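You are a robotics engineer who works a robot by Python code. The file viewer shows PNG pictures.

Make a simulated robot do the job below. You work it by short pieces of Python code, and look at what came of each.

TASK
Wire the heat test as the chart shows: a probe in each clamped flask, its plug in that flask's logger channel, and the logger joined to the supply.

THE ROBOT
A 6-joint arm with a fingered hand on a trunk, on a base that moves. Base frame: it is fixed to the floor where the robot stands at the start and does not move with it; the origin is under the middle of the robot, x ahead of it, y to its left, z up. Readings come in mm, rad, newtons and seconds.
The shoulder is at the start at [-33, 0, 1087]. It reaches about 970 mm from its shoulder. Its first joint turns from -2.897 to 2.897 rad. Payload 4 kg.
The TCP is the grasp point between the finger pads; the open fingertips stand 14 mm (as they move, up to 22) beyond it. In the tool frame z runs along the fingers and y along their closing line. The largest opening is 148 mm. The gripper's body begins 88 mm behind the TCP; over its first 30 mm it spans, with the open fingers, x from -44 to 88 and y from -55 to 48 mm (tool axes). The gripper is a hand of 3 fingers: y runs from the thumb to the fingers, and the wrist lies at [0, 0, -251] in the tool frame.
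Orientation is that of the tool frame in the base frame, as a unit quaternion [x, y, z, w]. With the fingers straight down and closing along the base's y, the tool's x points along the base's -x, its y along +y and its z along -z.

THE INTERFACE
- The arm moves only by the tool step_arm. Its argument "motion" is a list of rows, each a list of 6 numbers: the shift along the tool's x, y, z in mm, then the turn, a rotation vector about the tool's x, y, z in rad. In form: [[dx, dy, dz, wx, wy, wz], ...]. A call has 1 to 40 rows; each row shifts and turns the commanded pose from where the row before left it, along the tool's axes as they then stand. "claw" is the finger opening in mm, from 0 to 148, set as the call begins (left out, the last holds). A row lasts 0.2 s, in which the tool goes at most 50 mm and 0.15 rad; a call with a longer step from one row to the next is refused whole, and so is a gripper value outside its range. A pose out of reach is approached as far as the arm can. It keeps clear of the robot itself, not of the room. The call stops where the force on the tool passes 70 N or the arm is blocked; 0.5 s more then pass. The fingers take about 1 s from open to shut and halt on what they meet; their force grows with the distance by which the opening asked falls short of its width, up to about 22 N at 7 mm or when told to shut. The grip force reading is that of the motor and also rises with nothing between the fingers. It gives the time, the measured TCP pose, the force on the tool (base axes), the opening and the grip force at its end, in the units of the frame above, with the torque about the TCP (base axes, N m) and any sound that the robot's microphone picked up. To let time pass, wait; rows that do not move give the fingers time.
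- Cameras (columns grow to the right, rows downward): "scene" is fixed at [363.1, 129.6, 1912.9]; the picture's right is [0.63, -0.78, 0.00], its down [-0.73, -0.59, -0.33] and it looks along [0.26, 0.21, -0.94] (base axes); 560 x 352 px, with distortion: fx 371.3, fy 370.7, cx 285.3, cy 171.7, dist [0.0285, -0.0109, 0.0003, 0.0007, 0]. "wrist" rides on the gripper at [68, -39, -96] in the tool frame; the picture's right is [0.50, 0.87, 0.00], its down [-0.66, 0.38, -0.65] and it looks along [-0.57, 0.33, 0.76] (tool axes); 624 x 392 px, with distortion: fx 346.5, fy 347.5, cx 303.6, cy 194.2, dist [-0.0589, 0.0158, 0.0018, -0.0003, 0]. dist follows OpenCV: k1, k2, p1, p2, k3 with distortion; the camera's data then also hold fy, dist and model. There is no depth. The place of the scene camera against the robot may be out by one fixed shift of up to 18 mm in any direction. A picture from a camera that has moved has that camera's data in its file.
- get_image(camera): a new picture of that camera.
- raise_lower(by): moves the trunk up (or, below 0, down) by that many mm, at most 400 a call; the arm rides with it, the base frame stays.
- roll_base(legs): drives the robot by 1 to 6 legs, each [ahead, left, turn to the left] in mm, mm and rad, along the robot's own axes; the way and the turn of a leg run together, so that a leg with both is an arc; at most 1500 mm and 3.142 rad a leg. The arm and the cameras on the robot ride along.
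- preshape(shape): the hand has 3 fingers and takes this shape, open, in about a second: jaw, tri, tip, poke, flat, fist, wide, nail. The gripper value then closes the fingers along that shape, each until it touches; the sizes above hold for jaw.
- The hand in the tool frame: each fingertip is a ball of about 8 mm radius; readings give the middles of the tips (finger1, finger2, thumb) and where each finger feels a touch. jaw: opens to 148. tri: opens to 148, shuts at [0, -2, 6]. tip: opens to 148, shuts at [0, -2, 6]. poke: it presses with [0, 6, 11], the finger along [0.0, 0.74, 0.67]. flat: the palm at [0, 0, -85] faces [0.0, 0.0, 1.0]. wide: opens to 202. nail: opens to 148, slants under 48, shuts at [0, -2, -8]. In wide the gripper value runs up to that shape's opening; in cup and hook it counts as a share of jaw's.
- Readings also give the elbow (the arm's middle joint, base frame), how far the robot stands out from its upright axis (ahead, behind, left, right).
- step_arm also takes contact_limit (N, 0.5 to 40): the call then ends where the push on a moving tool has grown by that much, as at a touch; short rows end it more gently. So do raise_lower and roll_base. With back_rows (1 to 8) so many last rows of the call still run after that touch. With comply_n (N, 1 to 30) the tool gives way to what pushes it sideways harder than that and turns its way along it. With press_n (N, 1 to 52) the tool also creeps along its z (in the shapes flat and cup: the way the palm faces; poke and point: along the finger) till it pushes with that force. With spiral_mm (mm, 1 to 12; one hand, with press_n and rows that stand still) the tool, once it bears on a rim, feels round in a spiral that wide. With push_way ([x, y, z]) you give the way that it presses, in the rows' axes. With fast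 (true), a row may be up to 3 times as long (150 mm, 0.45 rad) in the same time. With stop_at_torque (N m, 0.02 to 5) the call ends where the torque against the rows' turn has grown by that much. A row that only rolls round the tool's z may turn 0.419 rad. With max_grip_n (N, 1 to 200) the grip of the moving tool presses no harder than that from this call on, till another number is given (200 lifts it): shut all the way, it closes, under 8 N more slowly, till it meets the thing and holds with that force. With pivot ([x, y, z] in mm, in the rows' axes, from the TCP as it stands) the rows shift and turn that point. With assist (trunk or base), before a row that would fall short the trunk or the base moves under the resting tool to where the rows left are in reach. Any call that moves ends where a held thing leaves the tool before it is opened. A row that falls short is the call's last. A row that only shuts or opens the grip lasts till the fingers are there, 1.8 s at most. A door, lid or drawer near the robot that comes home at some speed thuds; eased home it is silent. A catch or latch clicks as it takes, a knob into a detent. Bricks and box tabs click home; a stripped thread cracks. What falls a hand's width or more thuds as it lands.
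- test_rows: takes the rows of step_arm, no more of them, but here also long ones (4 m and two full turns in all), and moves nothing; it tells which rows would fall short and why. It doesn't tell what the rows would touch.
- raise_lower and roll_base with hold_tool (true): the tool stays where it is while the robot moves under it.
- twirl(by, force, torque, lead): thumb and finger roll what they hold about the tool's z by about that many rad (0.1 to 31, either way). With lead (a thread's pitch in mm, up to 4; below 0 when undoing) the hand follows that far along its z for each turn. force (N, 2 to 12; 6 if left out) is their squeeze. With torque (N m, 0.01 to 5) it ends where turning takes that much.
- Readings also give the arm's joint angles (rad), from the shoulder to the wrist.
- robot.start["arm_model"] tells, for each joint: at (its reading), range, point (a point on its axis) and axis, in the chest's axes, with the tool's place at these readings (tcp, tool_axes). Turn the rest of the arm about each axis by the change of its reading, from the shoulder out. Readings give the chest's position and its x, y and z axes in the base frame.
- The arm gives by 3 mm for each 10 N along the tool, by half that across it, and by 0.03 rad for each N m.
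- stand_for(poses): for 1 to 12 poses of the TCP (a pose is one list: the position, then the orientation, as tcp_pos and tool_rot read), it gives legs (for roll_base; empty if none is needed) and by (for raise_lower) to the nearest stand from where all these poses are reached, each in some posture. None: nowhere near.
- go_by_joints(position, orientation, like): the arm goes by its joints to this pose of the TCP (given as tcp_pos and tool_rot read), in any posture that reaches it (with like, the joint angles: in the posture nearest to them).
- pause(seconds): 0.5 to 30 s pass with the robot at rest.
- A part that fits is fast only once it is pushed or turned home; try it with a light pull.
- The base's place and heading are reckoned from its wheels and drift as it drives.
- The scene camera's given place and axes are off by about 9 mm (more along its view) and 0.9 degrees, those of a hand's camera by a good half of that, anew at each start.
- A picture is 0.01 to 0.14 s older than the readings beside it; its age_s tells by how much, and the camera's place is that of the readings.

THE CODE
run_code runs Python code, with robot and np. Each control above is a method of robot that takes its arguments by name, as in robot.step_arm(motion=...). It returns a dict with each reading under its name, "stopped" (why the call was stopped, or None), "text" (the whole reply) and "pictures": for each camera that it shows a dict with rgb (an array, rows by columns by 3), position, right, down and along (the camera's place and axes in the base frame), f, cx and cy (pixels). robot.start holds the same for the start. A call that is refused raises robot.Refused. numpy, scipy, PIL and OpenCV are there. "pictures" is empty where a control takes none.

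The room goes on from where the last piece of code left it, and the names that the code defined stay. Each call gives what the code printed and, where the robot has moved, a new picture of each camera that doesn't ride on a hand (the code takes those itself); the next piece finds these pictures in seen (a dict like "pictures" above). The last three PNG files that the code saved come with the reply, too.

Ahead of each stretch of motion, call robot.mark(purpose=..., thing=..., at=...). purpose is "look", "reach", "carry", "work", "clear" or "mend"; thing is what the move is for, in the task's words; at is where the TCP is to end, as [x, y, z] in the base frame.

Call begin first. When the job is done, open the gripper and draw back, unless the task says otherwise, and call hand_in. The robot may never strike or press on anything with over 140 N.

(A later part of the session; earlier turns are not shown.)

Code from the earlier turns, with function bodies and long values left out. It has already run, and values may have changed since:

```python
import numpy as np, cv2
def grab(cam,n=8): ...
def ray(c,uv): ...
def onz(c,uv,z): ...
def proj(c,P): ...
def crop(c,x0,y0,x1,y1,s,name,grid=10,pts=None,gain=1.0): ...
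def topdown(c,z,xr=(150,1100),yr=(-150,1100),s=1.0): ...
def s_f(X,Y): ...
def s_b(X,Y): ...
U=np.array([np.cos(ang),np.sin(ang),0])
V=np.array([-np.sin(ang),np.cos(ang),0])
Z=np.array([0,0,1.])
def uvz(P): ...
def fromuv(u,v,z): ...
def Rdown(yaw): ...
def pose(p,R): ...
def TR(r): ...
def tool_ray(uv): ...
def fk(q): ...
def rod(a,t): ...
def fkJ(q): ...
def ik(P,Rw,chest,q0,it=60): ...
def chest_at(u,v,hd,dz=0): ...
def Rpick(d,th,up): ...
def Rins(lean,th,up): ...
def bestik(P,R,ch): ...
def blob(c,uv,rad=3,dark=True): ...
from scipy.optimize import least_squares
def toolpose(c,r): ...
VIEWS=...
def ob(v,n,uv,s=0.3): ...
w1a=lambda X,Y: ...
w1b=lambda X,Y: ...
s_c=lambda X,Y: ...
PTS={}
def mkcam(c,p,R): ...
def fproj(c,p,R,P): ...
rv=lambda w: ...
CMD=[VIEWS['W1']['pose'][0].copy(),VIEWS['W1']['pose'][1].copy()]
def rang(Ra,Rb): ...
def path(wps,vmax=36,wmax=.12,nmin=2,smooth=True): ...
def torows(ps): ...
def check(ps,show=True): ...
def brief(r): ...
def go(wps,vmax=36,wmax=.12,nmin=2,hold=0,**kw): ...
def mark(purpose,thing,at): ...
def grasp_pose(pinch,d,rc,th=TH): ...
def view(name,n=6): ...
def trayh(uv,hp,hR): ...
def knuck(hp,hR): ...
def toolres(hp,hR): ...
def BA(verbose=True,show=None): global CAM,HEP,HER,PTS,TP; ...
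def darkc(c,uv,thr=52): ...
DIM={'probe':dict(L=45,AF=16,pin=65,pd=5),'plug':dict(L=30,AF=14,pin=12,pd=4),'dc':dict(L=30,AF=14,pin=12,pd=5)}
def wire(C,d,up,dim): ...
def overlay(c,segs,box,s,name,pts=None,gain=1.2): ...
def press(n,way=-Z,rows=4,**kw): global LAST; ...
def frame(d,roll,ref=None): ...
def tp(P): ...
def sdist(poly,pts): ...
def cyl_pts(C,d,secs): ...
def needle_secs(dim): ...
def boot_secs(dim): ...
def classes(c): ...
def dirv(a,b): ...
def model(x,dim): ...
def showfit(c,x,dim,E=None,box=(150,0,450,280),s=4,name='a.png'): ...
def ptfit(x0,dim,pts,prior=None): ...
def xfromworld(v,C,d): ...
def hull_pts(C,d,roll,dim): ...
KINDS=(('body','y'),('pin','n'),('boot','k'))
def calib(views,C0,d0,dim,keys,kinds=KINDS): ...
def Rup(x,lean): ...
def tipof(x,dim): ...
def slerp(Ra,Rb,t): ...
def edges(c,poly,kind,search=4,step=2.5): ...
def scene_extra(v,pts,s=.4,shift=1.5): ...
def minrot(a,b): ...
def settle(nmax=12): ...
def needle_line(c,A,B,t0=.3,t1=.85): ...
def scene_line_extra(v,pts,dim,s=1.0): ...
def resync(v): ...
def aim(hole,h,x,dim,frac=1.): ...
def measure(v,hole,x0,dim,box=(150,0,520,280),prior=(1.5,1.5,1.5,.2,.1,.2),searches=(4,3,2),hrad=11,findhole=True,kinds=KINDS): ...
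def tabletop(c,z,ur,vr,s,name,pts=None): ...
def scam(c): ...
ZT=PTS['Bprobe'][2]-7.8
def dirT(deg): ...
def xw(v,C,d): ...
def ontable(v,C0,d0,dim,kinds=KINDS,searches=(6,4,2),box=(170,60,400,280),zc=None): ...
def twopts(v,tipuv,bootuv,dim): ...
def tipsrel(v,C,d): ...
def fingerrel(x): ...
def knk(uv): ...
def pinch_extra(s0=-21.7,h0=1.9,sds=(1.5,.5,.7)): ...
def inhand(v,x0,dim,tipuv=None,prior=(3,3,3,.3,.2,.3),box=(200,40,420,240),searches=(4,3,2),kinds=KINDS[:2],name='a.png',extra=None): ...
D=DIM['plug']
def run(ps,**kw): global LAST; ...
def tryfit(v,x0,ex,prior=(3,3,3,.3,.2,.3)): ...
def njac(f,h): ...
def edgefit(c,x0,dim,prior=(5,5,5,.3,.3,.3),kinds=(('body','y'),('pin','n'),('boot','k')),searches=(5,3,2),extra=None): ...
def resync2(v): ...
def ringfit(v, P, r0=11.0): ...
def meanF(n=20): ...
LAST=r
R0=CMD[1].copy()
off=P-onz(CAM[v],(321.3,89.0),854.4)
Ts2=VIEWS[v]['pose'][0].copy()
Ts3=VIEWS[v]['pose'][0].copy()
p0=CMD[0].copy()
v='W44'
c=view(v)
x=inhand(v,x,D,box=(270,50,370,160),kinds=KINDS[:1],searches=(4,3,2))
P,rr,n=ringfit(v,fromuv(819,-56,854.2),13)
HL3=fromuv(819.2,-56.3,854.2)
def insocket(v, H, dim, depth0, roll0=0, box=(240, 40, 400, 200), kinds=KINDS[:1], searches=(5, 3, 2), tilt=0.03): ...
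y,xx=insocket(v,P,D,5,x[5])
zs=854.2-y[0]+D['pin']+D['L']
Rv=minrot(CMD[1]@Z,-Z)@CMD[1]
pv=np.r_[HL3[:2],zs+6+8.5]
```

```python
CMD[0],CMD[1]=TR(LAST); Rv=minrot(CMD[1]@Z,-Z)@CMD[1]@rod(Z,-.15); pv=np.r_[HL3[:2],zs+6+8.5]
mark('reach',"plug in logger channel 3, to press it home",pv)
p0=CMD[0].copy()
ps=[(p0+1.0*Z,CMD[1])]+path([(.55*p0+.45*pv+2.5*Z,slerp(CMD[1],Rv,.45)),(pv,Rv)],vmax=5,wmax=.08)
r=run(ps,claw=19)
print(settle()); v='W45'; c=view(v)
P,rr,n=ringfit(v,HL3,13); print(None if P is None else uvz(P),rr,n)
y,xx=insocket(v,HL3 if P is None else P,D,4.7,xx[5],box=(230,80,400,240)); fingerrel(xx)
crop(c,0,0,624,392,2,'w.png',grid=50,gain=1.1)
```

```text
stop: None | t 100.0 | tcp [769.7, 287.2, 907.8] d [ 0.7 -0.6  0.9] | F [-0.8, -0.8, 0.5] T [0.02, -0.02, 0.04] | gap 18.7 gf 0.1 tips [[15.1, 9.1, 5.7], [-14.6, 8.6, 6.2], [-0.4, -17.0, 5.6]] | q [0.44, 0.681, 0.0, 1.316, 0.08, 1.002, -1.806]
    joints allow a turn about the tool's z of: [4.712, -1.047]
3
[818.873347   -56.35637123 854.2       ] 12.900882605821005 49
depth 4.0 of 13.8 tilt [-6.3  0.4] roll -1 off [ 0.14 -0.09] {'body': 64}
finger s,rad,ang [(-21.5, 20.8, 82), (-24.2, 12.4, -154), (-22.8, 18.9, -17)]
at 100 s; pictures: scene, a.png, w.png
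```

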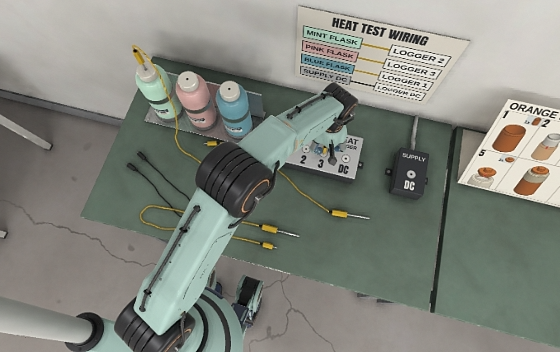

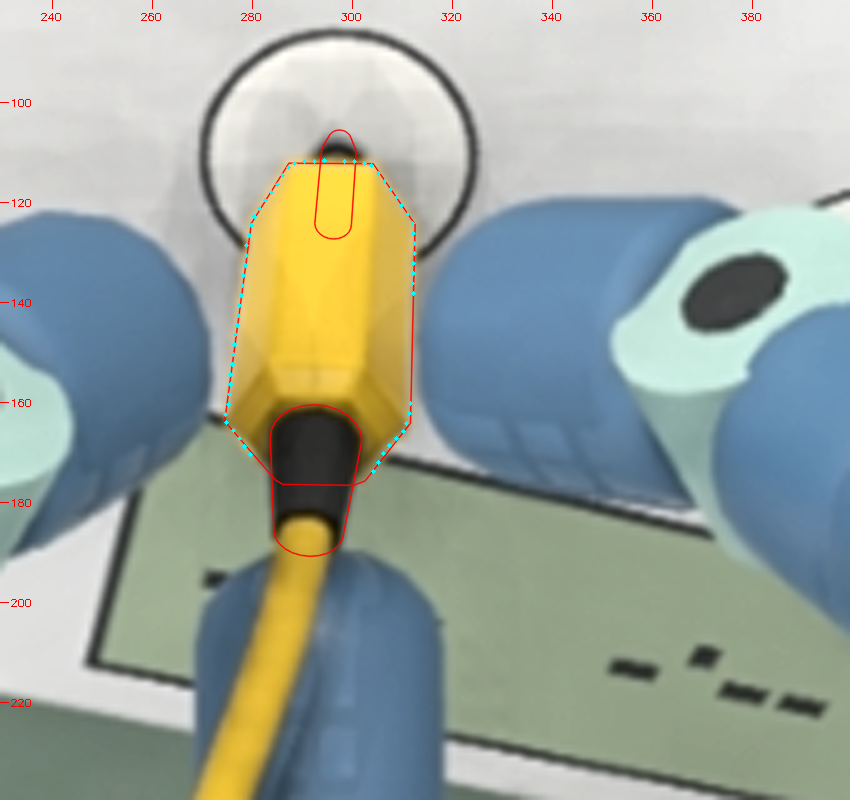

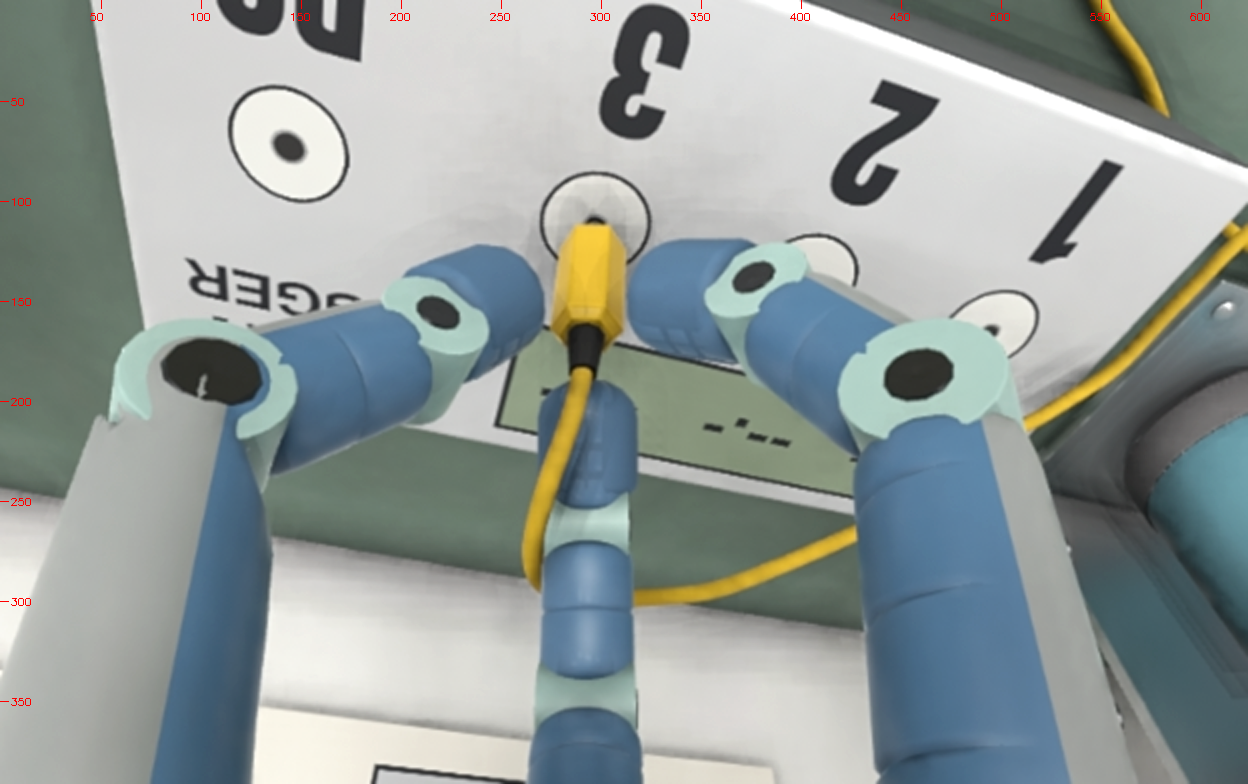

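```python
mark('work',"plug of the pink flask's lead, pressed home in logger channel 3",pv-12*Z)
p0=CMD[0].copy(); R0=CMD[1].copy(); p1=p0-.4*U+.6*V-1.5*Z
r=run([(p1,R0)]*3,claw=0,max_grip_n=14); z0=r['tcp_pos'][2]
r=press(12,rows=6); print('down',z0-r['tcp_pos'][2])
print(settle()); v='W46'; c=view(v)
P,rr,n=ringfit(v,HL3,13); print(None if P is None else uvz(P),rr,n)
y,xx=insocket(v,HL3 if P is None else P,D,float(np.clip(4+z0-r['tcp_pos'][2]-2,4,13.8)),xx[5],box=(230,80,400,240)); fingerrel(xx)
```

```text
stop: None | t 101.2 | tcp [768.3, 287.3, 905.3] d [-0.1 -0.9 -0.1] | F [0.0, 1.3, 1.2] T [0.04, 0.02, 0.02] | gap 2.1 gf 5.5 tips [[5.6, 3.7, 6.5], [-9.4, 5.3, 6.0], [0.1, -9.6, 5.3]] | q [0.44, 0.681, 0.0, 1.318, 0.08, 0.998, -1.806]
    mean force: [0.04, 0.39, 0.91]
    touch: [[3.1, 1.8, 12.5], [-3.6, 0.5, 6.2], [-1.0, -3.9, 7.3]]
    joints allow a turn about the tool's z of: [4.712, -1.047]
stop: None | t 102.6 | tcp [768.6, 288.2, 902.0] d [ 0.2  0.  -3.4] | F [-1.3, 1.3, 9.6] T [0.07, 0.01, 0.04] | gap 0.9 gf 14.4 tips [[5.7, 4.1, 5.3], [-7.5, 5.0, 5.8], [0.0, -9.5, 5.9]] | q [0.438, 0.686, 0.0, 1.319, 0.084, 0.99, -1.806]
    mean force: [-0.6, 1.18, 8.04]
    touch: [[4.9, 2.5, 14.3], [-4.2, 2.7, 10.4], [0.6, -4.1, 6.2]]
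    joints allow a turn about the tool's z of: [4.712, -1.047]
down 3.2999999999999545
1
[818.63275741 -56.04884207 854.2       ] 12.876011031615253 47
depth 6.8 of 13.8 tilt [-0.5  1. ] roll 0 off [ 0.07 -0.12] {'body': 35}
finger s,rad,ang [(-21.2, 7.7, 104), (-20.9, 9.9, -159), (-20.9, 8.3, -31)]
at 103 s; pictures: scene, a.png
```

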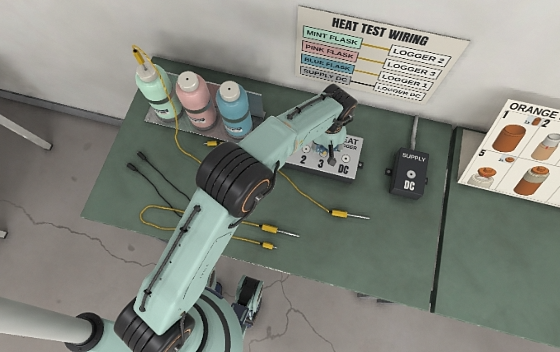

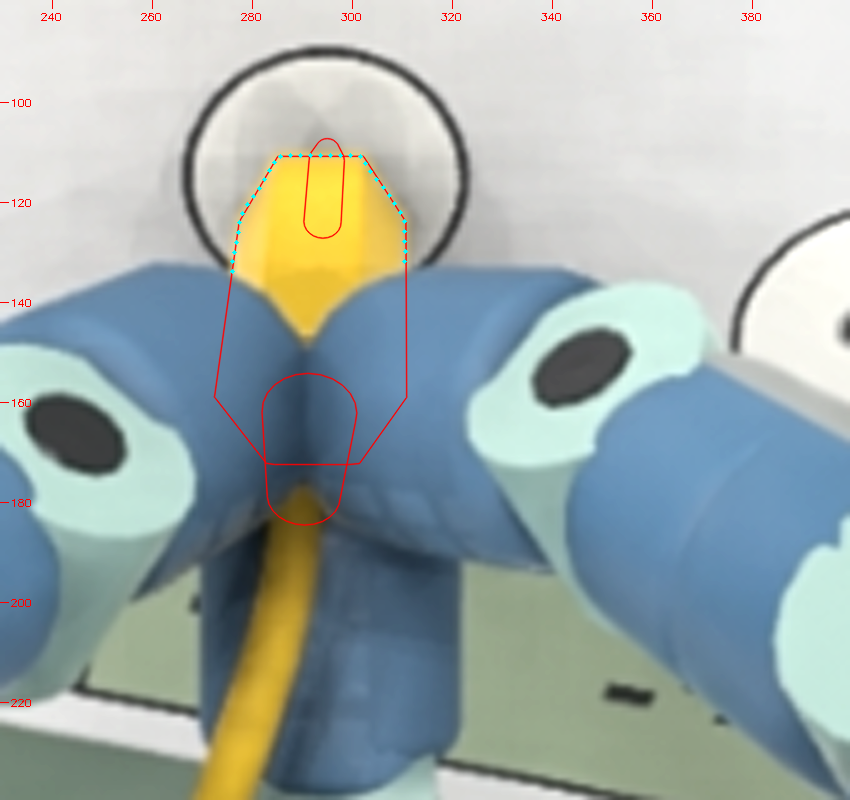

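```python
z0=r['tcp_pos'][2]
r=press(18,rows=8); print('down',z0-r['tcp_pos'][2])
print(settle()); v='W47'; c=view(v)
P,rr,n=ringfit(v,HL3,13); print(None if P is None else uvz(P),rr,n)
y,xx=insocket(v,HL3 if P is None else P,D,float(np.clip(y[0]+z0-r['tcp_pos'][2],4,13.8)),xx[5],box=(230,80,400,240)); fingerrel(xx)
```

```text
stop: None | t 104.4 | tcp [768.1, 287.9, 897.7] d [-1.  -0.5 -4.7] | F [-1.3, 1.4, 17.5] T [0.1, 0.06, -0.01] | gap 1.0 gf 13.8 tips [[5.7, 4.1, 5.3], [-7.5, 5.0, 5.8], [0.0, -9.5, 5.9]] | q [0.438, 0.693, 0.0, 1.323, 0.086, 0.979, -1.808]
    mean force: [-2.08, 1.76, 14.44]
    touch: [[5.1, 2.6, 12.9], [-5.2, 3.5, 10.4], [-0.1, -4.6, 6.3]]
    joints allow a turn about the tool's z of: [4.712, -1.047]
    heard: snap
down 4.2999999999999545
1
[818.32268996 -56.42762317 854.2       ] 12.907479573758097 41
depth 11.6 of 13.8 tilt [-0.1  0.4] roll 0 off [ 0.07 -0.13] {'body': 33}
finger s,rad,ang [(-22.1, 7.7, 100), (-21.7, 9.3, -159), (-21.5, 8.7, -29)]
at 104 s; pictures: scene, a.png
```

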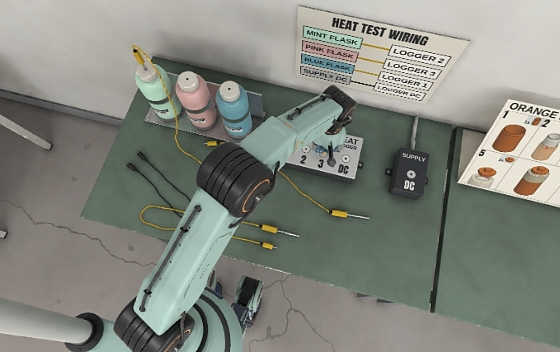

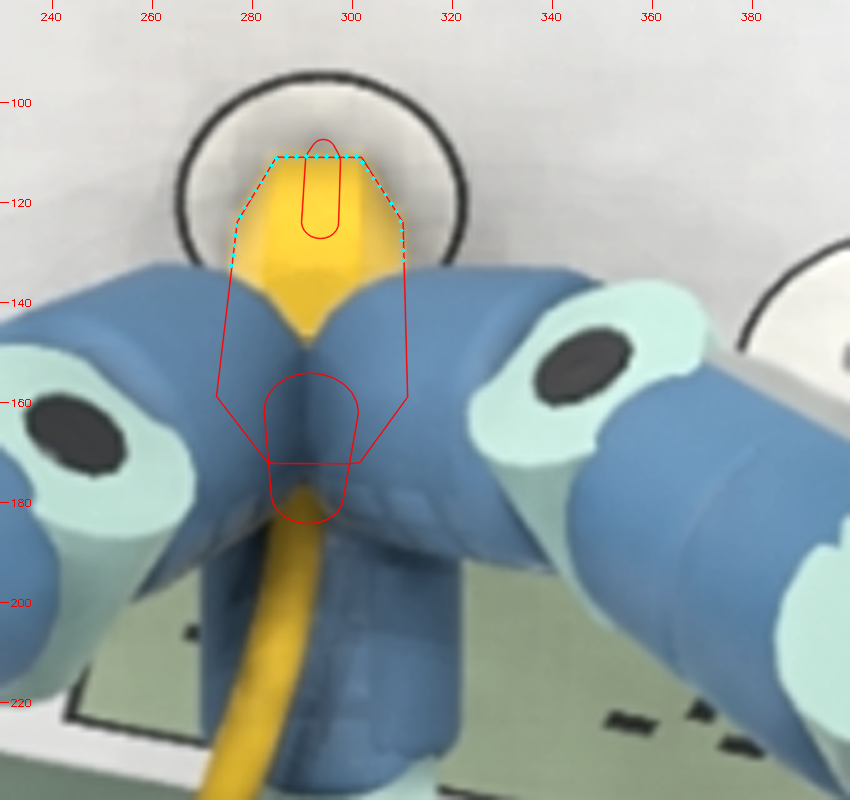

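```python
S=grab('scene',10); VIEWS['S11']=dict(c=S,kind='scene'); tabletop(scam(S),ZT+4,(440,900),(-260,620),1.4,'s.png')
tabletop(scam(S),ZT+6,(640,860),(150,450),4,'s2.png')
```

```text
at 104 s; pictures: s.png, s2.png
```

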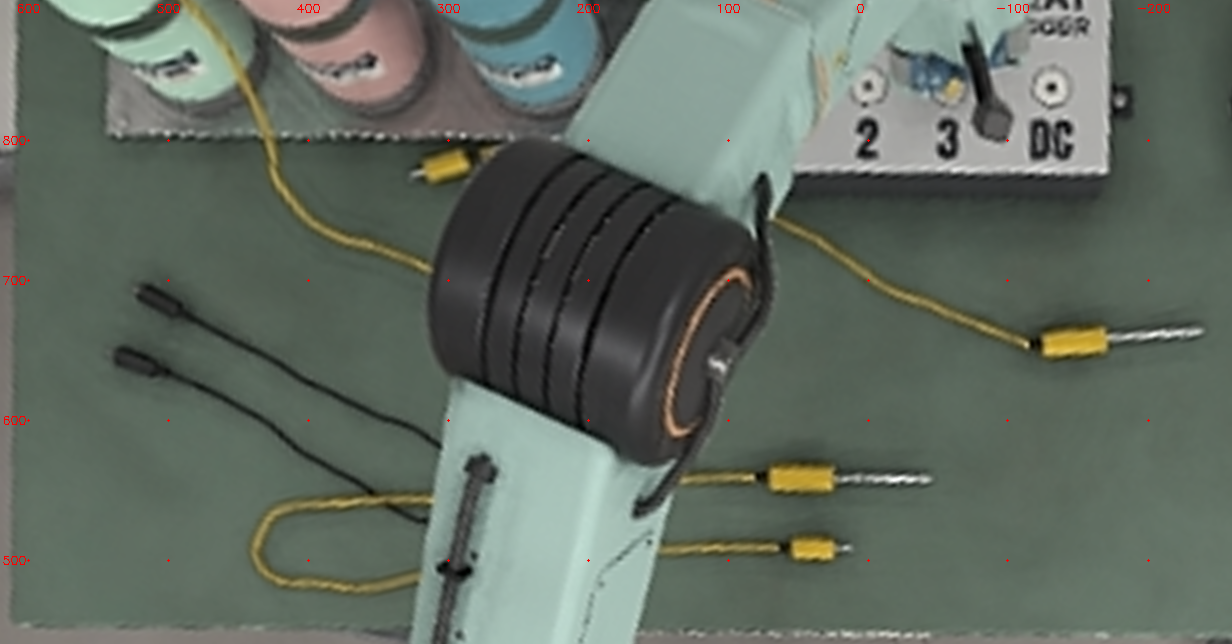

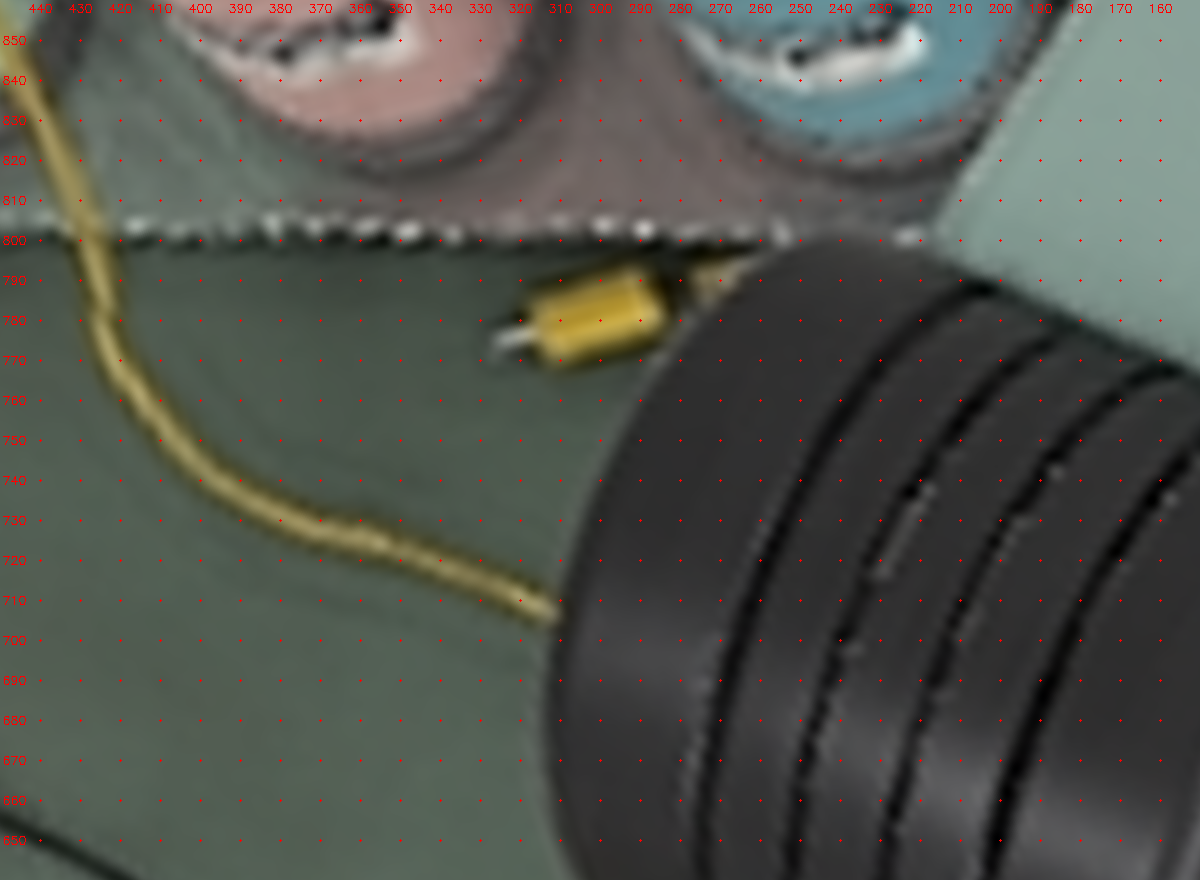

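```python
CMD[0],CMD[1]=TR(LAST); p0=CMD[0].copy(); R0=CMD[1].copy()
def Rvert(camaz):
    # hand straight down, camera gap at this bench azimuth (deg)
    c_=np.array([HEP[0],HEP[1],0]); c_=np.array([np.cos(-np.pi/6),np.sin(-np.pi/6),0]); l=dirT(camaz)
    return np.array([l,np.cross(-Z,l),-Z]).T@np.array([c_,np.cross(Z,c_),Z])
print('cam az now',np.degrees(np.arctan2(*uvz(R0@HEP)[1::-1]))%360)
Rm=Rvert(205); pm=PTS['mint']+140*Z
w1=(fromuv(745,135,1040),slerp(R0,Rm,.6))
ps=path([(p0+25*Z,R0),(p0+70*Z,R0),w1],vmax=32); check(ps)
sv=[CMD[0],CMD[1]]; CMD[0],CMD[1]=w1; ps2=path([(fromuv(790,330,1150),Rm),(pm,Rm),(pm-90*Z,Rm)]); CMD[0],CMD[1]=sv; check(ps+ps2)
mark('clear',"plug in logger channel 3",w1[0])
r=run([(p0+2*Z,R0),(p0+5*Z,R0)]+path([(p0+25*Z,R0),(p0+70*Z,R0),w1],vmax=32)[1:],claw=36)
print(settle()); v='W48'; c=view(v); crop(c,0,0,624,392,2,'w.png',grid=50,gain=1.1)
tabletop(CAM[v],ZT+3,(640,900),(-60,420),2.6,'t.png')
```

```text
cam az now 193.66602858769963
rows 11 margin 0.85 jump 0.10 err 0.0 min|j5| 1.00 [ 0.14  0.2   0.    1.72  0.03  1.07 -1.57]
rows 27 margin 0.06 jump 0.55 err 19.7 min|j5| 1.00 [-0.46  0.77  0.    0.62 -0.07  1.61 -1.03]
stop: None | t 107.2 | tcp [624.2, 431.0, 1033.4] d [ 1.9 -0.2 -6.6] | F [0.0, 1.2, 0.0] T [-0.02, -0.03, 0.02] | gap 34.6 gf 0.0 tips [[21.7, 12.5, 6.1], [-22.3, 13.2, 6.1], [0.4, -26.3, 7.1]] | q [0.138, 0.206, 0.0, 1.724, 0.024, 1.049, -1.567]
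    joints allow a turn about the tool's z of: [4.538, -1.396]
1
at 107 s; pictures: scene, w.png, t.png
```

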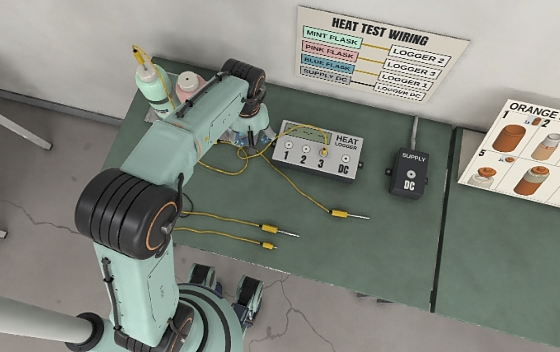

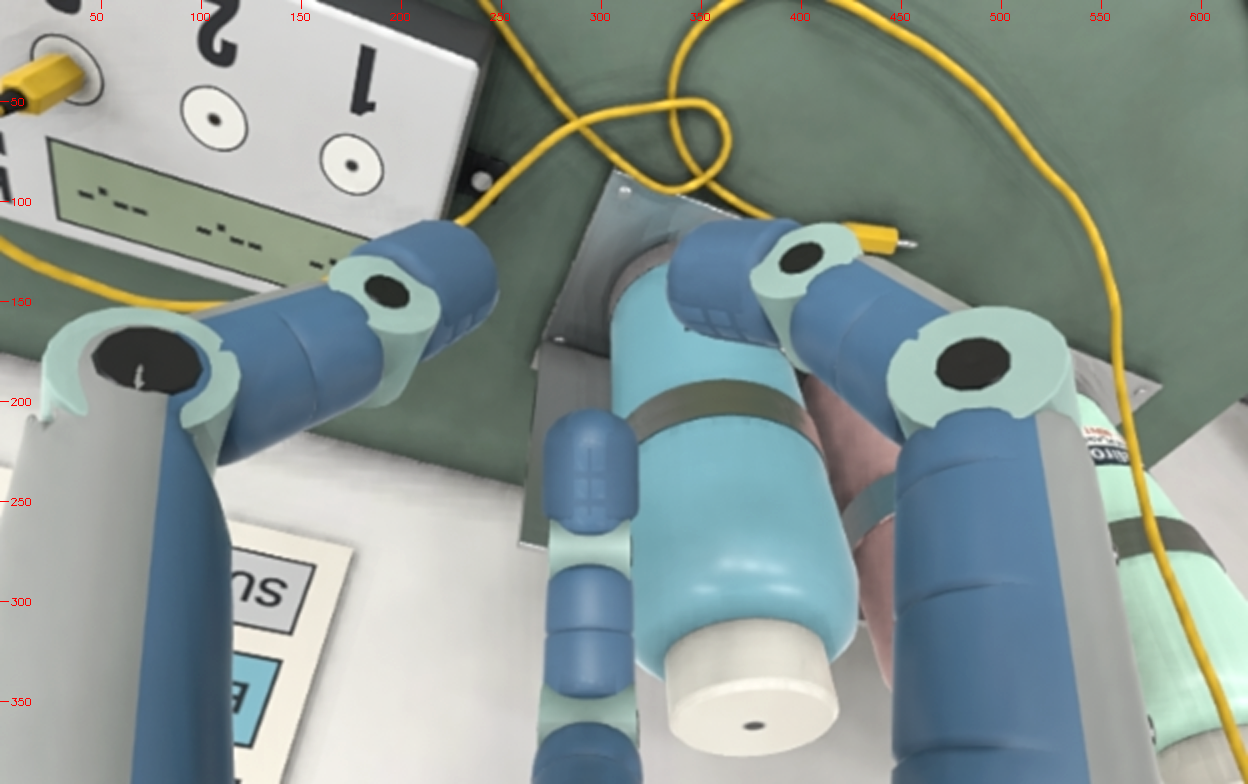

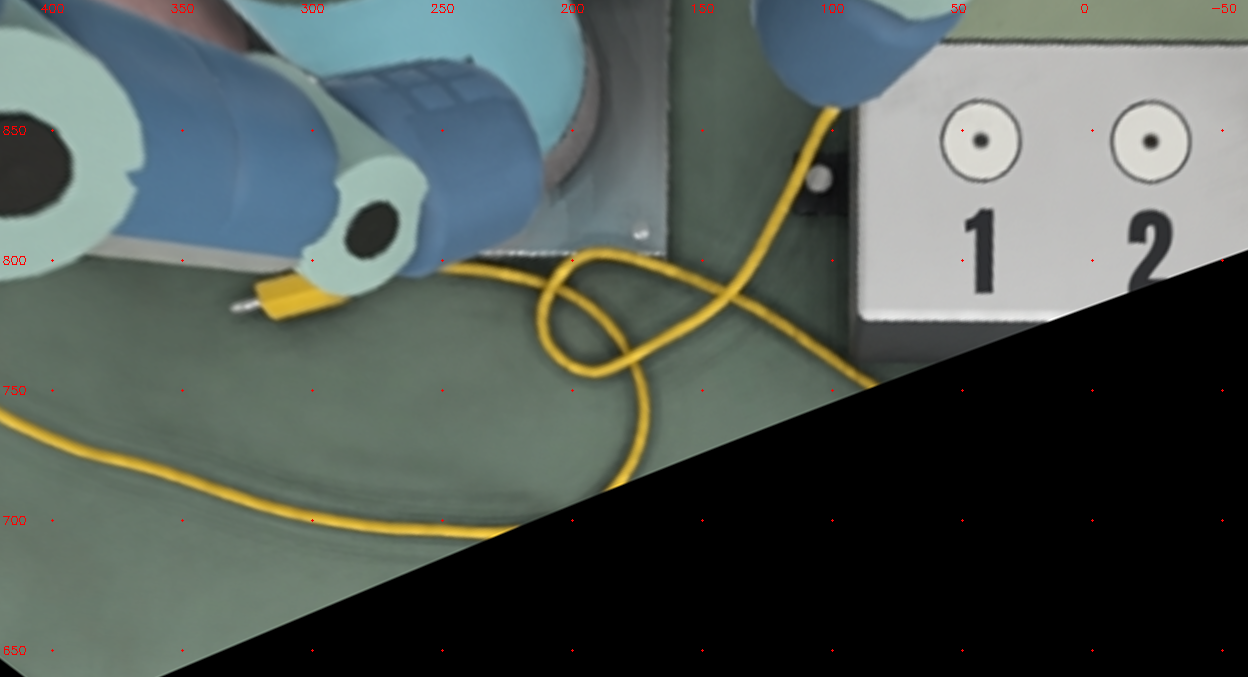

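```python
ch=(np.array(LAST['chest position']),np.array(LAST['chest axes']).T); q0=np.array(LAST['joint angles']); print(LAST['text'])
def tilted(Rv,az,deg): # lean the hand toward bench azimuth az
    return rod(np.cross(Z,dirT(az)),np.radians(deg))@Rv
for h in (140,120,96,60):
    for t in (0,5,10,15):
        q,e,m=ik(PTS['mint']+h*Z,tilted(Rm,205,t),ch,q0,200); print(h,t,q.round(2),round(e,1),round(m,2))
print('pose lag',(VIEWS['W48']['pose'][0]-CMD[0]).round(1))
crop(c,540,0,624,392,3,'w.png',grid=50,gain=1.1)
```

```text
time_s: 107.2
tcp_pos: [624.2, 431.0, 1033.4]
tool_rot: [-0.138, 0.99, 0.0, 0.001]
force: [0.0, 1.2, 0.0]
torque: [-0.02, -0.03, 0.02]
finger_gap: 34.6
gripper_force: 0.0
shape: jaw
fingertips: [[21.7, 12.5, 6.1], [-22.3, 13.2, 6.1], [0.4, -26.3, 7.1]]
joint angles: [0.138, 0.206, 0.0, 1.724, 0.024, 1.049, -1.567]
elbow: [316.0, 343.8, 1424.3]
joints allow a turn about the tool's z of: [4.538, -1.396]
trunk travel left (down, up): [-239.0, 78.0]
robot x, y, heading: [189.4, 303.3, 0.427]
stands out: [517.0, 297.0, 385.0, 260.0]
chest position: [129.2, 276.2, 1092.0]
chest axes: [[0.8988, 0.4077, -0.161], [-0.4131, 0.9107, -0.0001], [0.1466, 0.0666, 0.987]]
140 0 [-0.47  0.93  0.    0.04 -0.08  2.01 -1.05] 19.2 0.0
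140 5 [-0.47  0.84  0.    0.21 -0.08  1.86 -1.04] 0.4 0.15
140 10 [-0.48  0.6   0.    0.68 -0.08  1.54 -1.03] 0.0 0.47
140 15 [-0.48  0.49  0.    0.89 -0.08  1.35 -1.02] 0.0 0.65
120 0 [-0.47  0.95  0.    0.05 -0.08  1.99 -1.05] 12.2 0.01
120 5 [-0.47  0.71  0.    0.52 -0.08  1.68 -1.03] 0.0 0.33
120 10 [-0.47  0.58  0.    0.78 -0.08  1.46 -1.02] 0.0 0.54
120 15 [-0.47  0.48  0.    0.96 -0.08  1.29 -1.01] 0.0 0.72
96 0 [-0.47  0.9   0.    0.21 -0.08  1.88 -1.05] 1.1 0.13
96 5 [-0.47  0.67  0.    0.67 -0.07  1.57 -1.03] 0.0 0.44
96 10 [-0.47  0.56  0.    0.88 -0.08  1.38 -1.02] 0.0 0.63
96 15 [-0.47  0.48  0.    1.04 -0.08  1.22 -1.01] 0.0 0.79
60 0 [-0.46  0.77  0.    0.59 -0.07  1.64 -1.03] 0.0 0.37
60 5 [-0.46  0.65  0.    0.82 -0.07  1.44 -1.02] 0.0 0.57
60 10 [-0.46  0.56  0.    0.99 -0.08  1.27 -1.01] 0.0 0.73
60 15 [-0.47  0.48  0.    1.14 -0.08  1.12 -1.01] 0.0 0.89
pose lag [ 1.9  0.2 -6.8]
at 107 s; pictures: w.png
```

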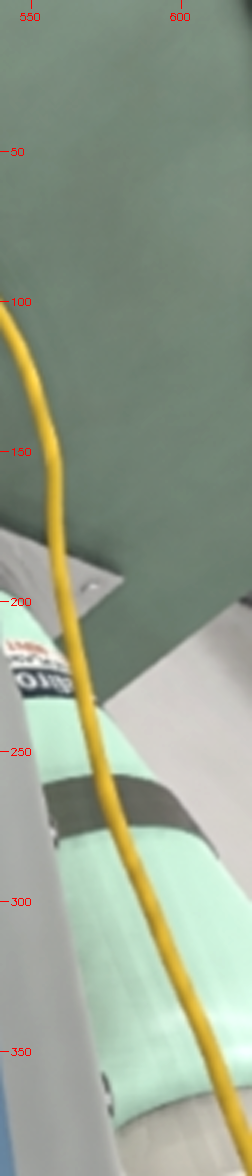

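```python
resync2('W48'); Rh=tilted(Rm,205,10); pm=PTS['mint']+138*Z+6*dirT(205)
mark('reach',"probe in the mint flask, to press it home",PTS['mint']+96*Z)
r=go([(fromuv(785,310,1150),tilted(Rm,205,7)),(fromuv(840,440,1184),Rh),(pm,Rh)],vmax=40,claw=44)
print(settle()); v='W49'; c=view(v); crop(c,0,0,624,392,2,'w.png',grid=50,gain=1.1,pts=proj(CAM[v],[PTS['mint']+h*Z for h in (0,35,79.5,89)]))
```

```text
rows 12 margin 0.50 jump 0.15 err 0.0 min|j5| 1.07 [-0.48  0.57  0.    0.75 -0.08  1.51 -1.02]
stop: None | t 110.1 | tcp [584.1, 784.2, 1172.5] d [-2.4  0.  -1.3] | F [0.3, 0.2, 0.9] T [-0.03, -0.02, -0.01] | gap 42.1 gf 0.2 tips [[25.9, 14.8, 5.9], [-26.0, 14.7, 6.5], [-0.6, -28.8, 6.5]] | q [-0.478, 0.567, 0.0, 0.754, -0.079, 1.51, -1.019]
    joints allow a turn about the tool's z of: [4.014, -1.92]
1
at 110 s; pictures: scene, w.png
```

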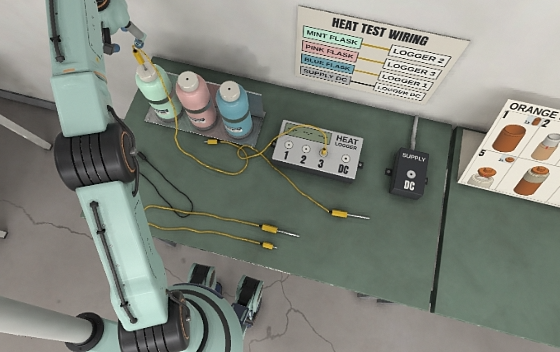

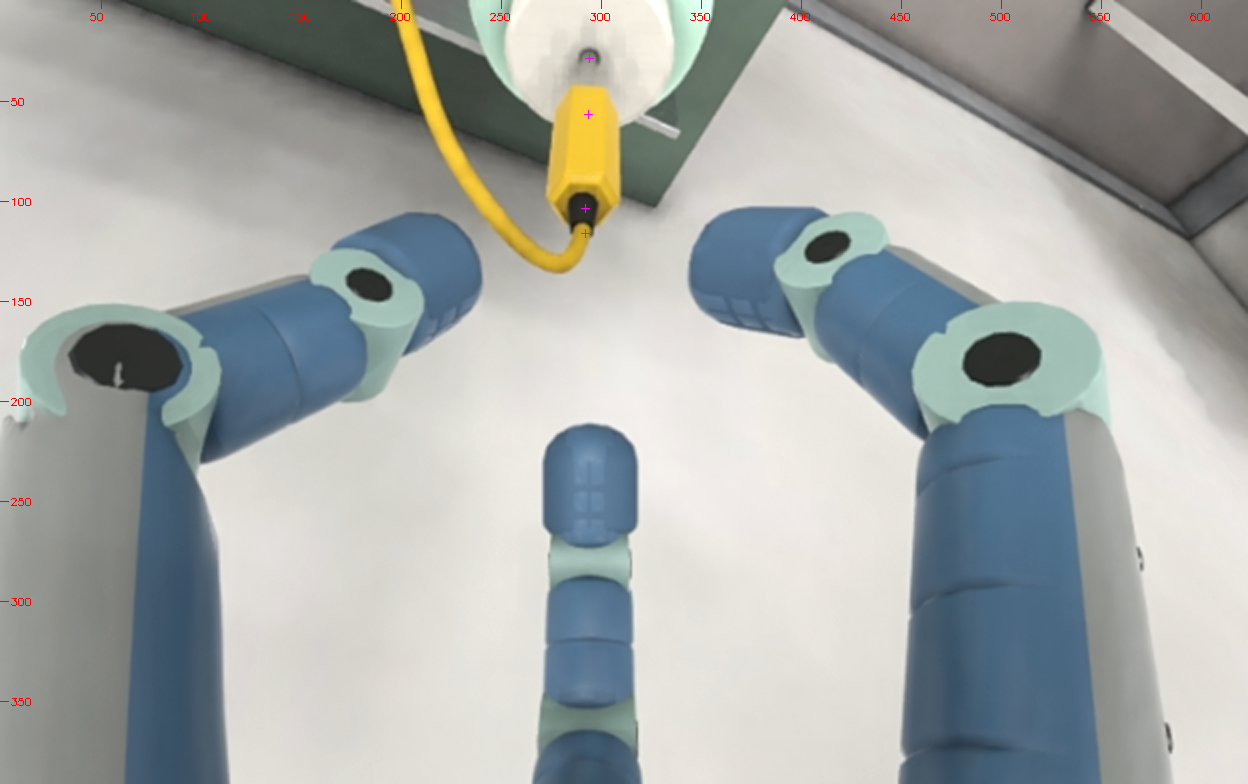

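```python
S=grab('scene',12); VIEWS['S12']=dict(c=S,kind='scene'); SC=scam(S); tabletop(SC,ZT+4,(440,900),(-260,620),1.4,'s.png')
crop(S,115,30,195,130,9,'s2.png',grid=10)
DP=DIM['probe']; HM=onz(CAM[v],blob(c,proj(CAM[v],PTS['mint']),8),PTS['mint'][2]); print(uvz(HM))
y,xx=insocket(v,PTS['mint'],DP,36,0,box=(220,10,360,150)); 
# cable rays: distance of the wrist-camera rays from the probe axis
for uv in [(288,128),(278,132),(262,124),(245,108),(225,80),(212,45),(202,5)]:
    o,d=ray(CAM[v],uv); out=[]
    for t in (150,165,180,200,230,260):
        Q=o+t*d/np.linalg.norm(d); q=uvz(Q-PTS['mint']); out.append((int(q[0]),int(q[1]),int(q[2]),tuple(proj(SC,Q).round().astype(int).tolist())))
    print(uv,out)
```

```text
[ 863.10002039  473.4720715  1035.79814763]
depth 37.1 of 71.1 tilt [0.6 0.7] roll 3 off [0.44 0.05] {'body': 86}
(288, 128) [(-4, -3, 103, (131, 46)), (4, 0, 92, (133, 46)), (13, 3, 80, (135, 46)), (25, 8, 65, (137, 45)), (43, 15, 42, (140, 45)), (61, 22, 19, (143, 45))]
(278, 132) [(-1, -6, 104, (133, 45)), (7, -3, 93, (135, 45)), (17, 0, 82, (137, 44)), (29, 3, 66, (139, 44)), (47, 10, 44, (142, 44)), (66, 16, 21, (146, 43))]
(262, 124) [(-1, -14, 103, (136, 46)), (8, -11, 91, (138, 46)), (17, -9, 80, (140, 46)), (29, -6, 64, (143, 45)), (47, -1, 41, (147, 45)), (66, 3, 18, (150, 45))]
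(245, 108) [(-3, -22, 99, (139, 48)), (5, -21, 87, (142, 48)), (14, -19, 76, (144, 48)), (26, -17, 60, (147, 48)), (44, -14, 36, (152, 48)), (62, -11, 12, (156, 48))]
(225, 80) [(-9, -33, 94, (143, 53)), (-1, -33, 82, (146, 53)), (7, -32, 69, (149, 53)), (18, -32, 53, (152, 54)), (35, -31, 28, (157, 54)), (51, -30, 3, (162, 55))]
(212, 45) [(-18, -42, 88, (146, 58)), (-11, -42, 75, (149, 59)), (-3, -43, 62, (152, 59)), (6, -43, 45, (156, 60)), (21, -44, 19, (161, 62)), (35, -45, -6, (166, 63))]
(202, 5) [(-29, -49, 83, (148, 63)), (-23, -51, 70, (151, 65)), (-17, -52, 56, (154, 66)), (-8, -53, 38, (158, 67)), (4, -55, 11, (164, 70)), (16, -58, -15, (169, 72))]
at 110 s; pictures: s.png, s2.png, a.png
```

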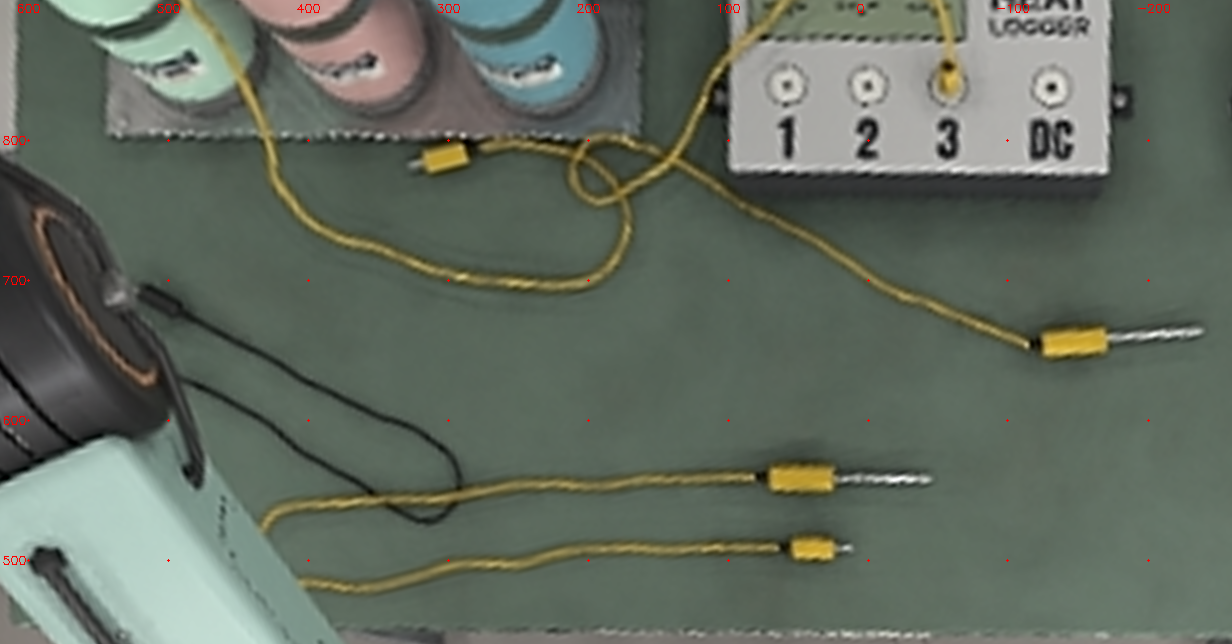

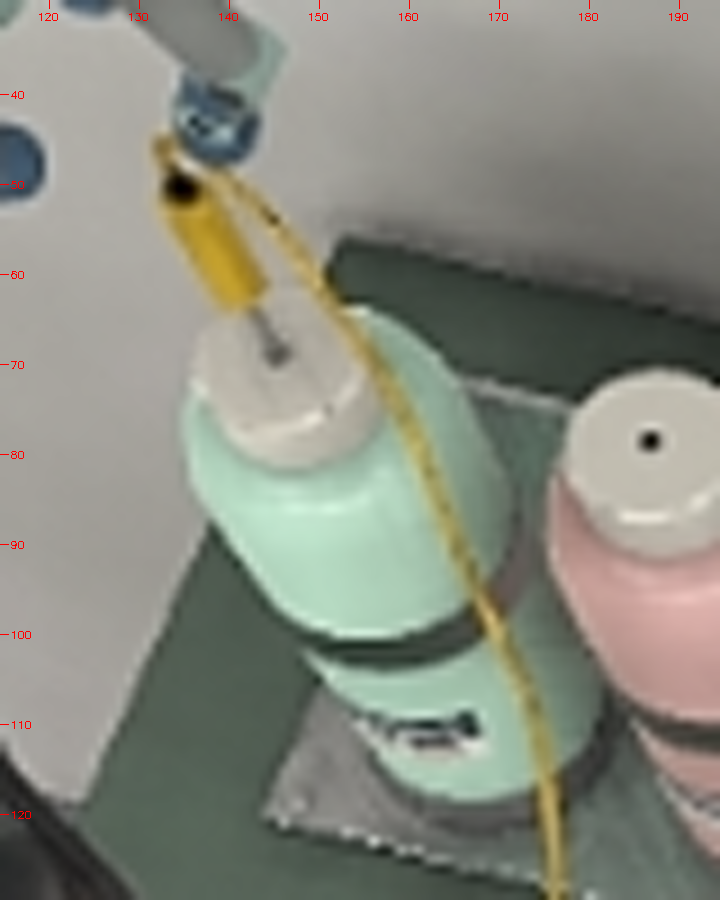

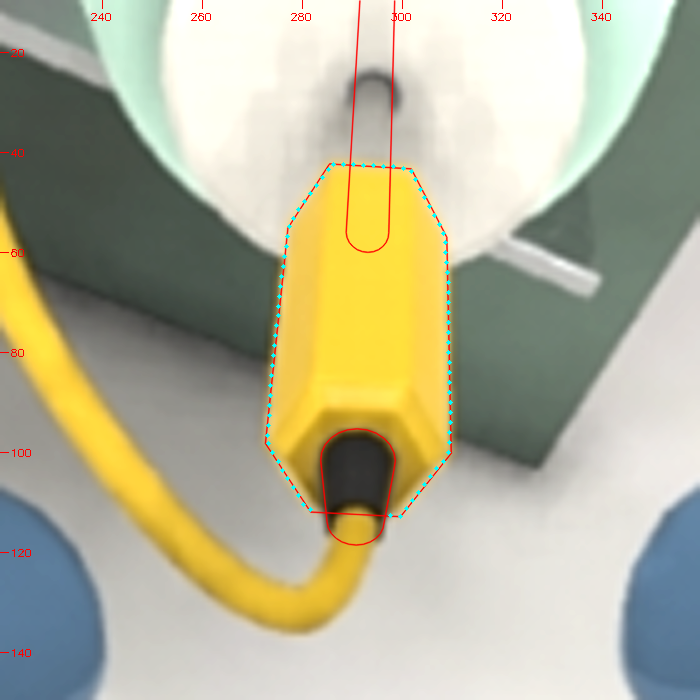

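```python
resync2(v); Rp=tilted(Rvert(242),205,5); top=PTS['mint']+np.array([0,0,78.5+8.]); pv=top-Rp@(6*Z)
r=go([(pv+22*Z,slerp(CMD[1],Rp,.85)),(pv,Rp)],vmax=12,wmax=.13,claw=24)
print(settle()); v='W50'; c=view(v)
y,xx=insocket(v,PTS['mint'],DP,37,xx[5]+np.radians(23),box=(220,40,380,220)); fingerrel(xx)
```

```text
rows 9 margin 0.40 jump 0.11 err 0.0 min|j5| 1.53 [-0.47  0.67  0.    0.69 -0.07  1.55 -1.67]
stop: None | t 112.2 | tcp [591.0, 788.8, 1128.7] d [1.  0.5 0.4] | F [-0.1, -0.2, -0.1] T [-0.02, 0.02, 0.02] | gap 23.8 gf 0.0 tips [[17.5, 10.4, 5.4], [-17.1, 10.0, 6.5], [-0.3, -19.1, 6.0]] | q [-0.469, 0.66, 0.0, 0.705, -0.075, 1.539, -1.67]
    joints allow a turn about the tool's z of: [4.538, -1.222]
1
depth 39.8 of 71.1 tilt [-0.3 -0.5] roll 41 off [1.22 1.11] {'body': 77}
finger s,rad,ang [(-32.2, 20.8, 44), (-34.7, 17.9, 170), (-33.7, 20.6, -68)]
at 112 s; pictures: scene, a.png
```

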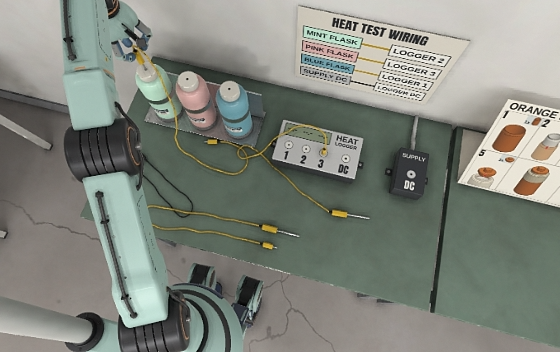

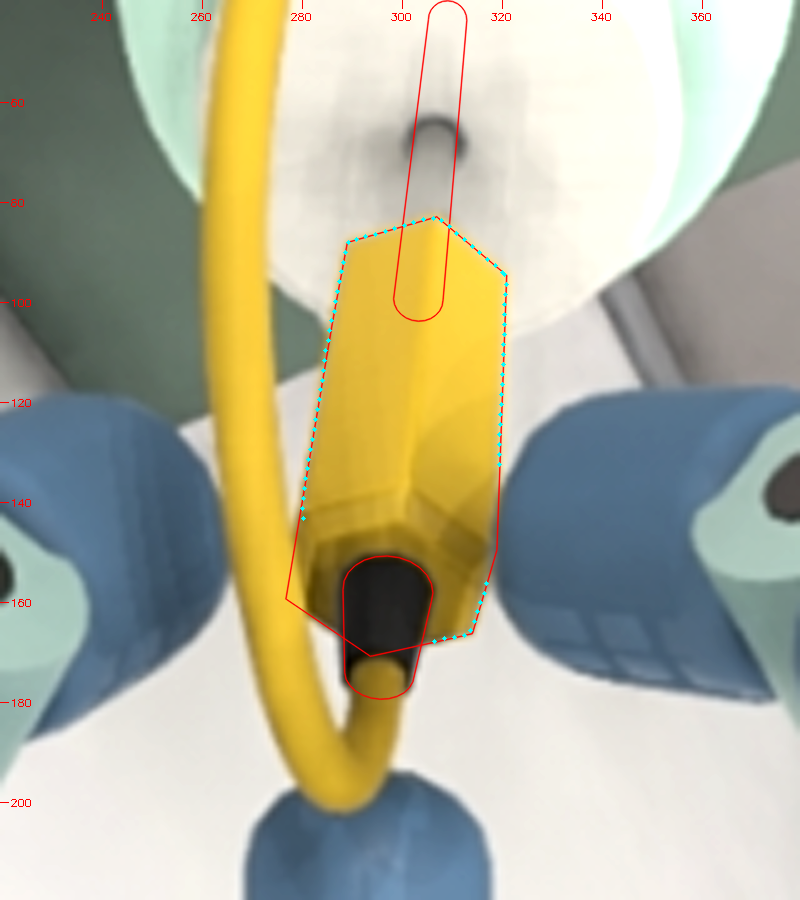

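```python
mark('work',"probe in the mint flask, pressed home",pv-34*Z)
p0=CMD[0].copy(); R0=CMD[1].copy(); p1=p0+1.3*dirT(62)-3*Z
r=run([(p0+.5*(p1-p0),R0),(p1,R0),(p1,R0)],claw=0,max_grip_n=14); z0=r['tcp_pos'][2]
r=press(18,rows=8); print('down',z0-r['tcp_pos'][2])
print(settle()); v='W51'; c=view(v)
y,xx=insocket(v,PTS['mint'],DP,float(np.clip(38+z0-r['tcp_pos'][2]-2,36,71)),xx[5],box=(220,40,380,220)); fingerrel(xx)
```

```text
stop: None | t 113.2 | tcp [590.9, 791.1, 1125.5] d [0.8 1.5 0.2] | F [-0.2, -0.3, 1.7] T [0.03, -0.02, 0.0] | gap 9.3 gf 4.9 tips [[14.5, 8.5, 6.0], [-8.7, 5.2, 6.5], [-0.4, -12.2, 5.7]] | q [-0.469, 0.663, 0.0, 0.707, -0.075, 1.532, -1.669]
    touch: [[10.0, 7.8, 10.7], [-6.2, 3.4, 12.5], [0.9, -6.8, 10.9]]
    joints allow a turn about the tool's z of: [4.538, -1.222]
stop: None | t 115.1 | tcp [591.0, 788.6, 1108.7] d [  0.9  -1.  -16.6] | F [0.5, 0.2, 8.2] T [0.01, 0.14, -0.01] | gap 7.5 gf 13.4 tips [[9.4, 8.0, 3.7], [-8.1, 2.8, 5.1], [-0.2, -6.3, 3.9]] | q [-0.466, 0.649, 0.0, 0.78, -0.073, 1.471, -1.667]
    mean force: [-0.22, -0.14, 8.2]
    touch: [[9.6, 4.8, 12.0], [-5.9, 3.0, 12.7], [0.8, -3.5, 5.4]]
    joints allow a turn about the tool's z of: [4.538, -1.222]
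down 16.799999999999955
1
depth 53.8 of 71.1 tilt [-0.5 -1.4] roll 56 off [-0.03  0.1 ] {'body': 56}
finger s,rad,ang [(-28.6, 11.4, 38), (-29.1, 8.3, 175), (-29.3, 7.8, -88)]
at 115 s; pictures: scene, a.png
```

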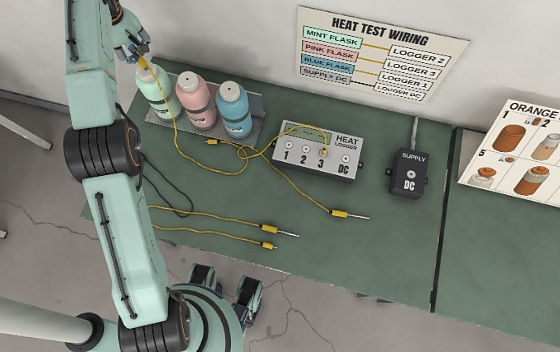

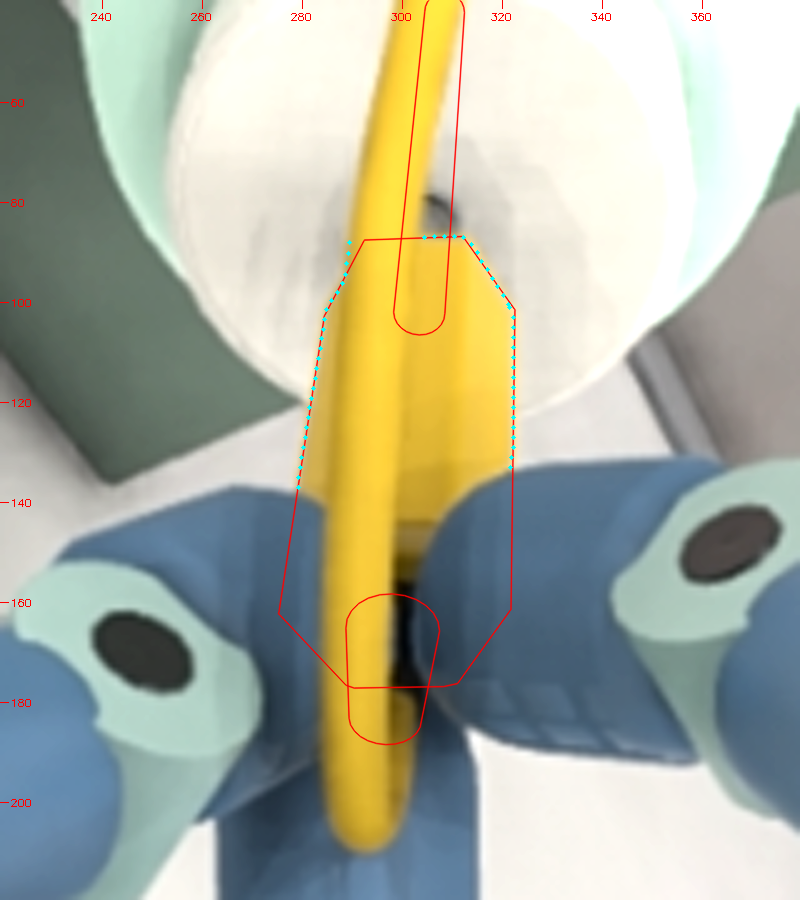

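```python
z0=r['tcp_pos'][2]
r=press(18,rows=12); print('down',z0-r['tcp_pos'][2])
print(settle()); v='W52'; c=view(v)
y,xx=insocket(v,PTS['mint'],DP,float(np.clip(y[0]+z0-r['tcp_pos'][2],36,71)),xx[5],box=(220,40,380,220)); fingerrel(xx)
```

```text
stop: None | t 117.8 | tcp [591.3, 789.7, 1092.1] d [  0.1   0.3 -16.5] | F [0.1, 0.9, 17.0] T [0.06, 0.11, 0.03] | gap 8.1 gf 14.2 tips [[10.4, 7.3, 4.1], [-8.1, 2.8, 5.1], [0.8, -6.1, 3.8]] | q [-0.464, 0.641, 0.0, 0.848, -0.072, 1.408, -1.665]
    mean force: [-0.67, 0.04, 10.8]
    touch: [[8.7, 4.7, 12.0], [-6.0, 2.9, 13.2], [1.2, -3.5, 7.0]]
    joints allow a turn about the tool's z of: [4.538, -1.222]
    heard: snap
down 16.600000000000136
3
depth 69.6 of 71.1 tilt [-1.2 -4. ] roll 62 off [ 0.13 -0.05] {'body': 53}
finger s,rad,ang [(-27.4, 12.8, 19), (-29.1, 6.5, 177), (-28.7, 9.1, -77)]
at 118 s; pictures: scene, a.png
```

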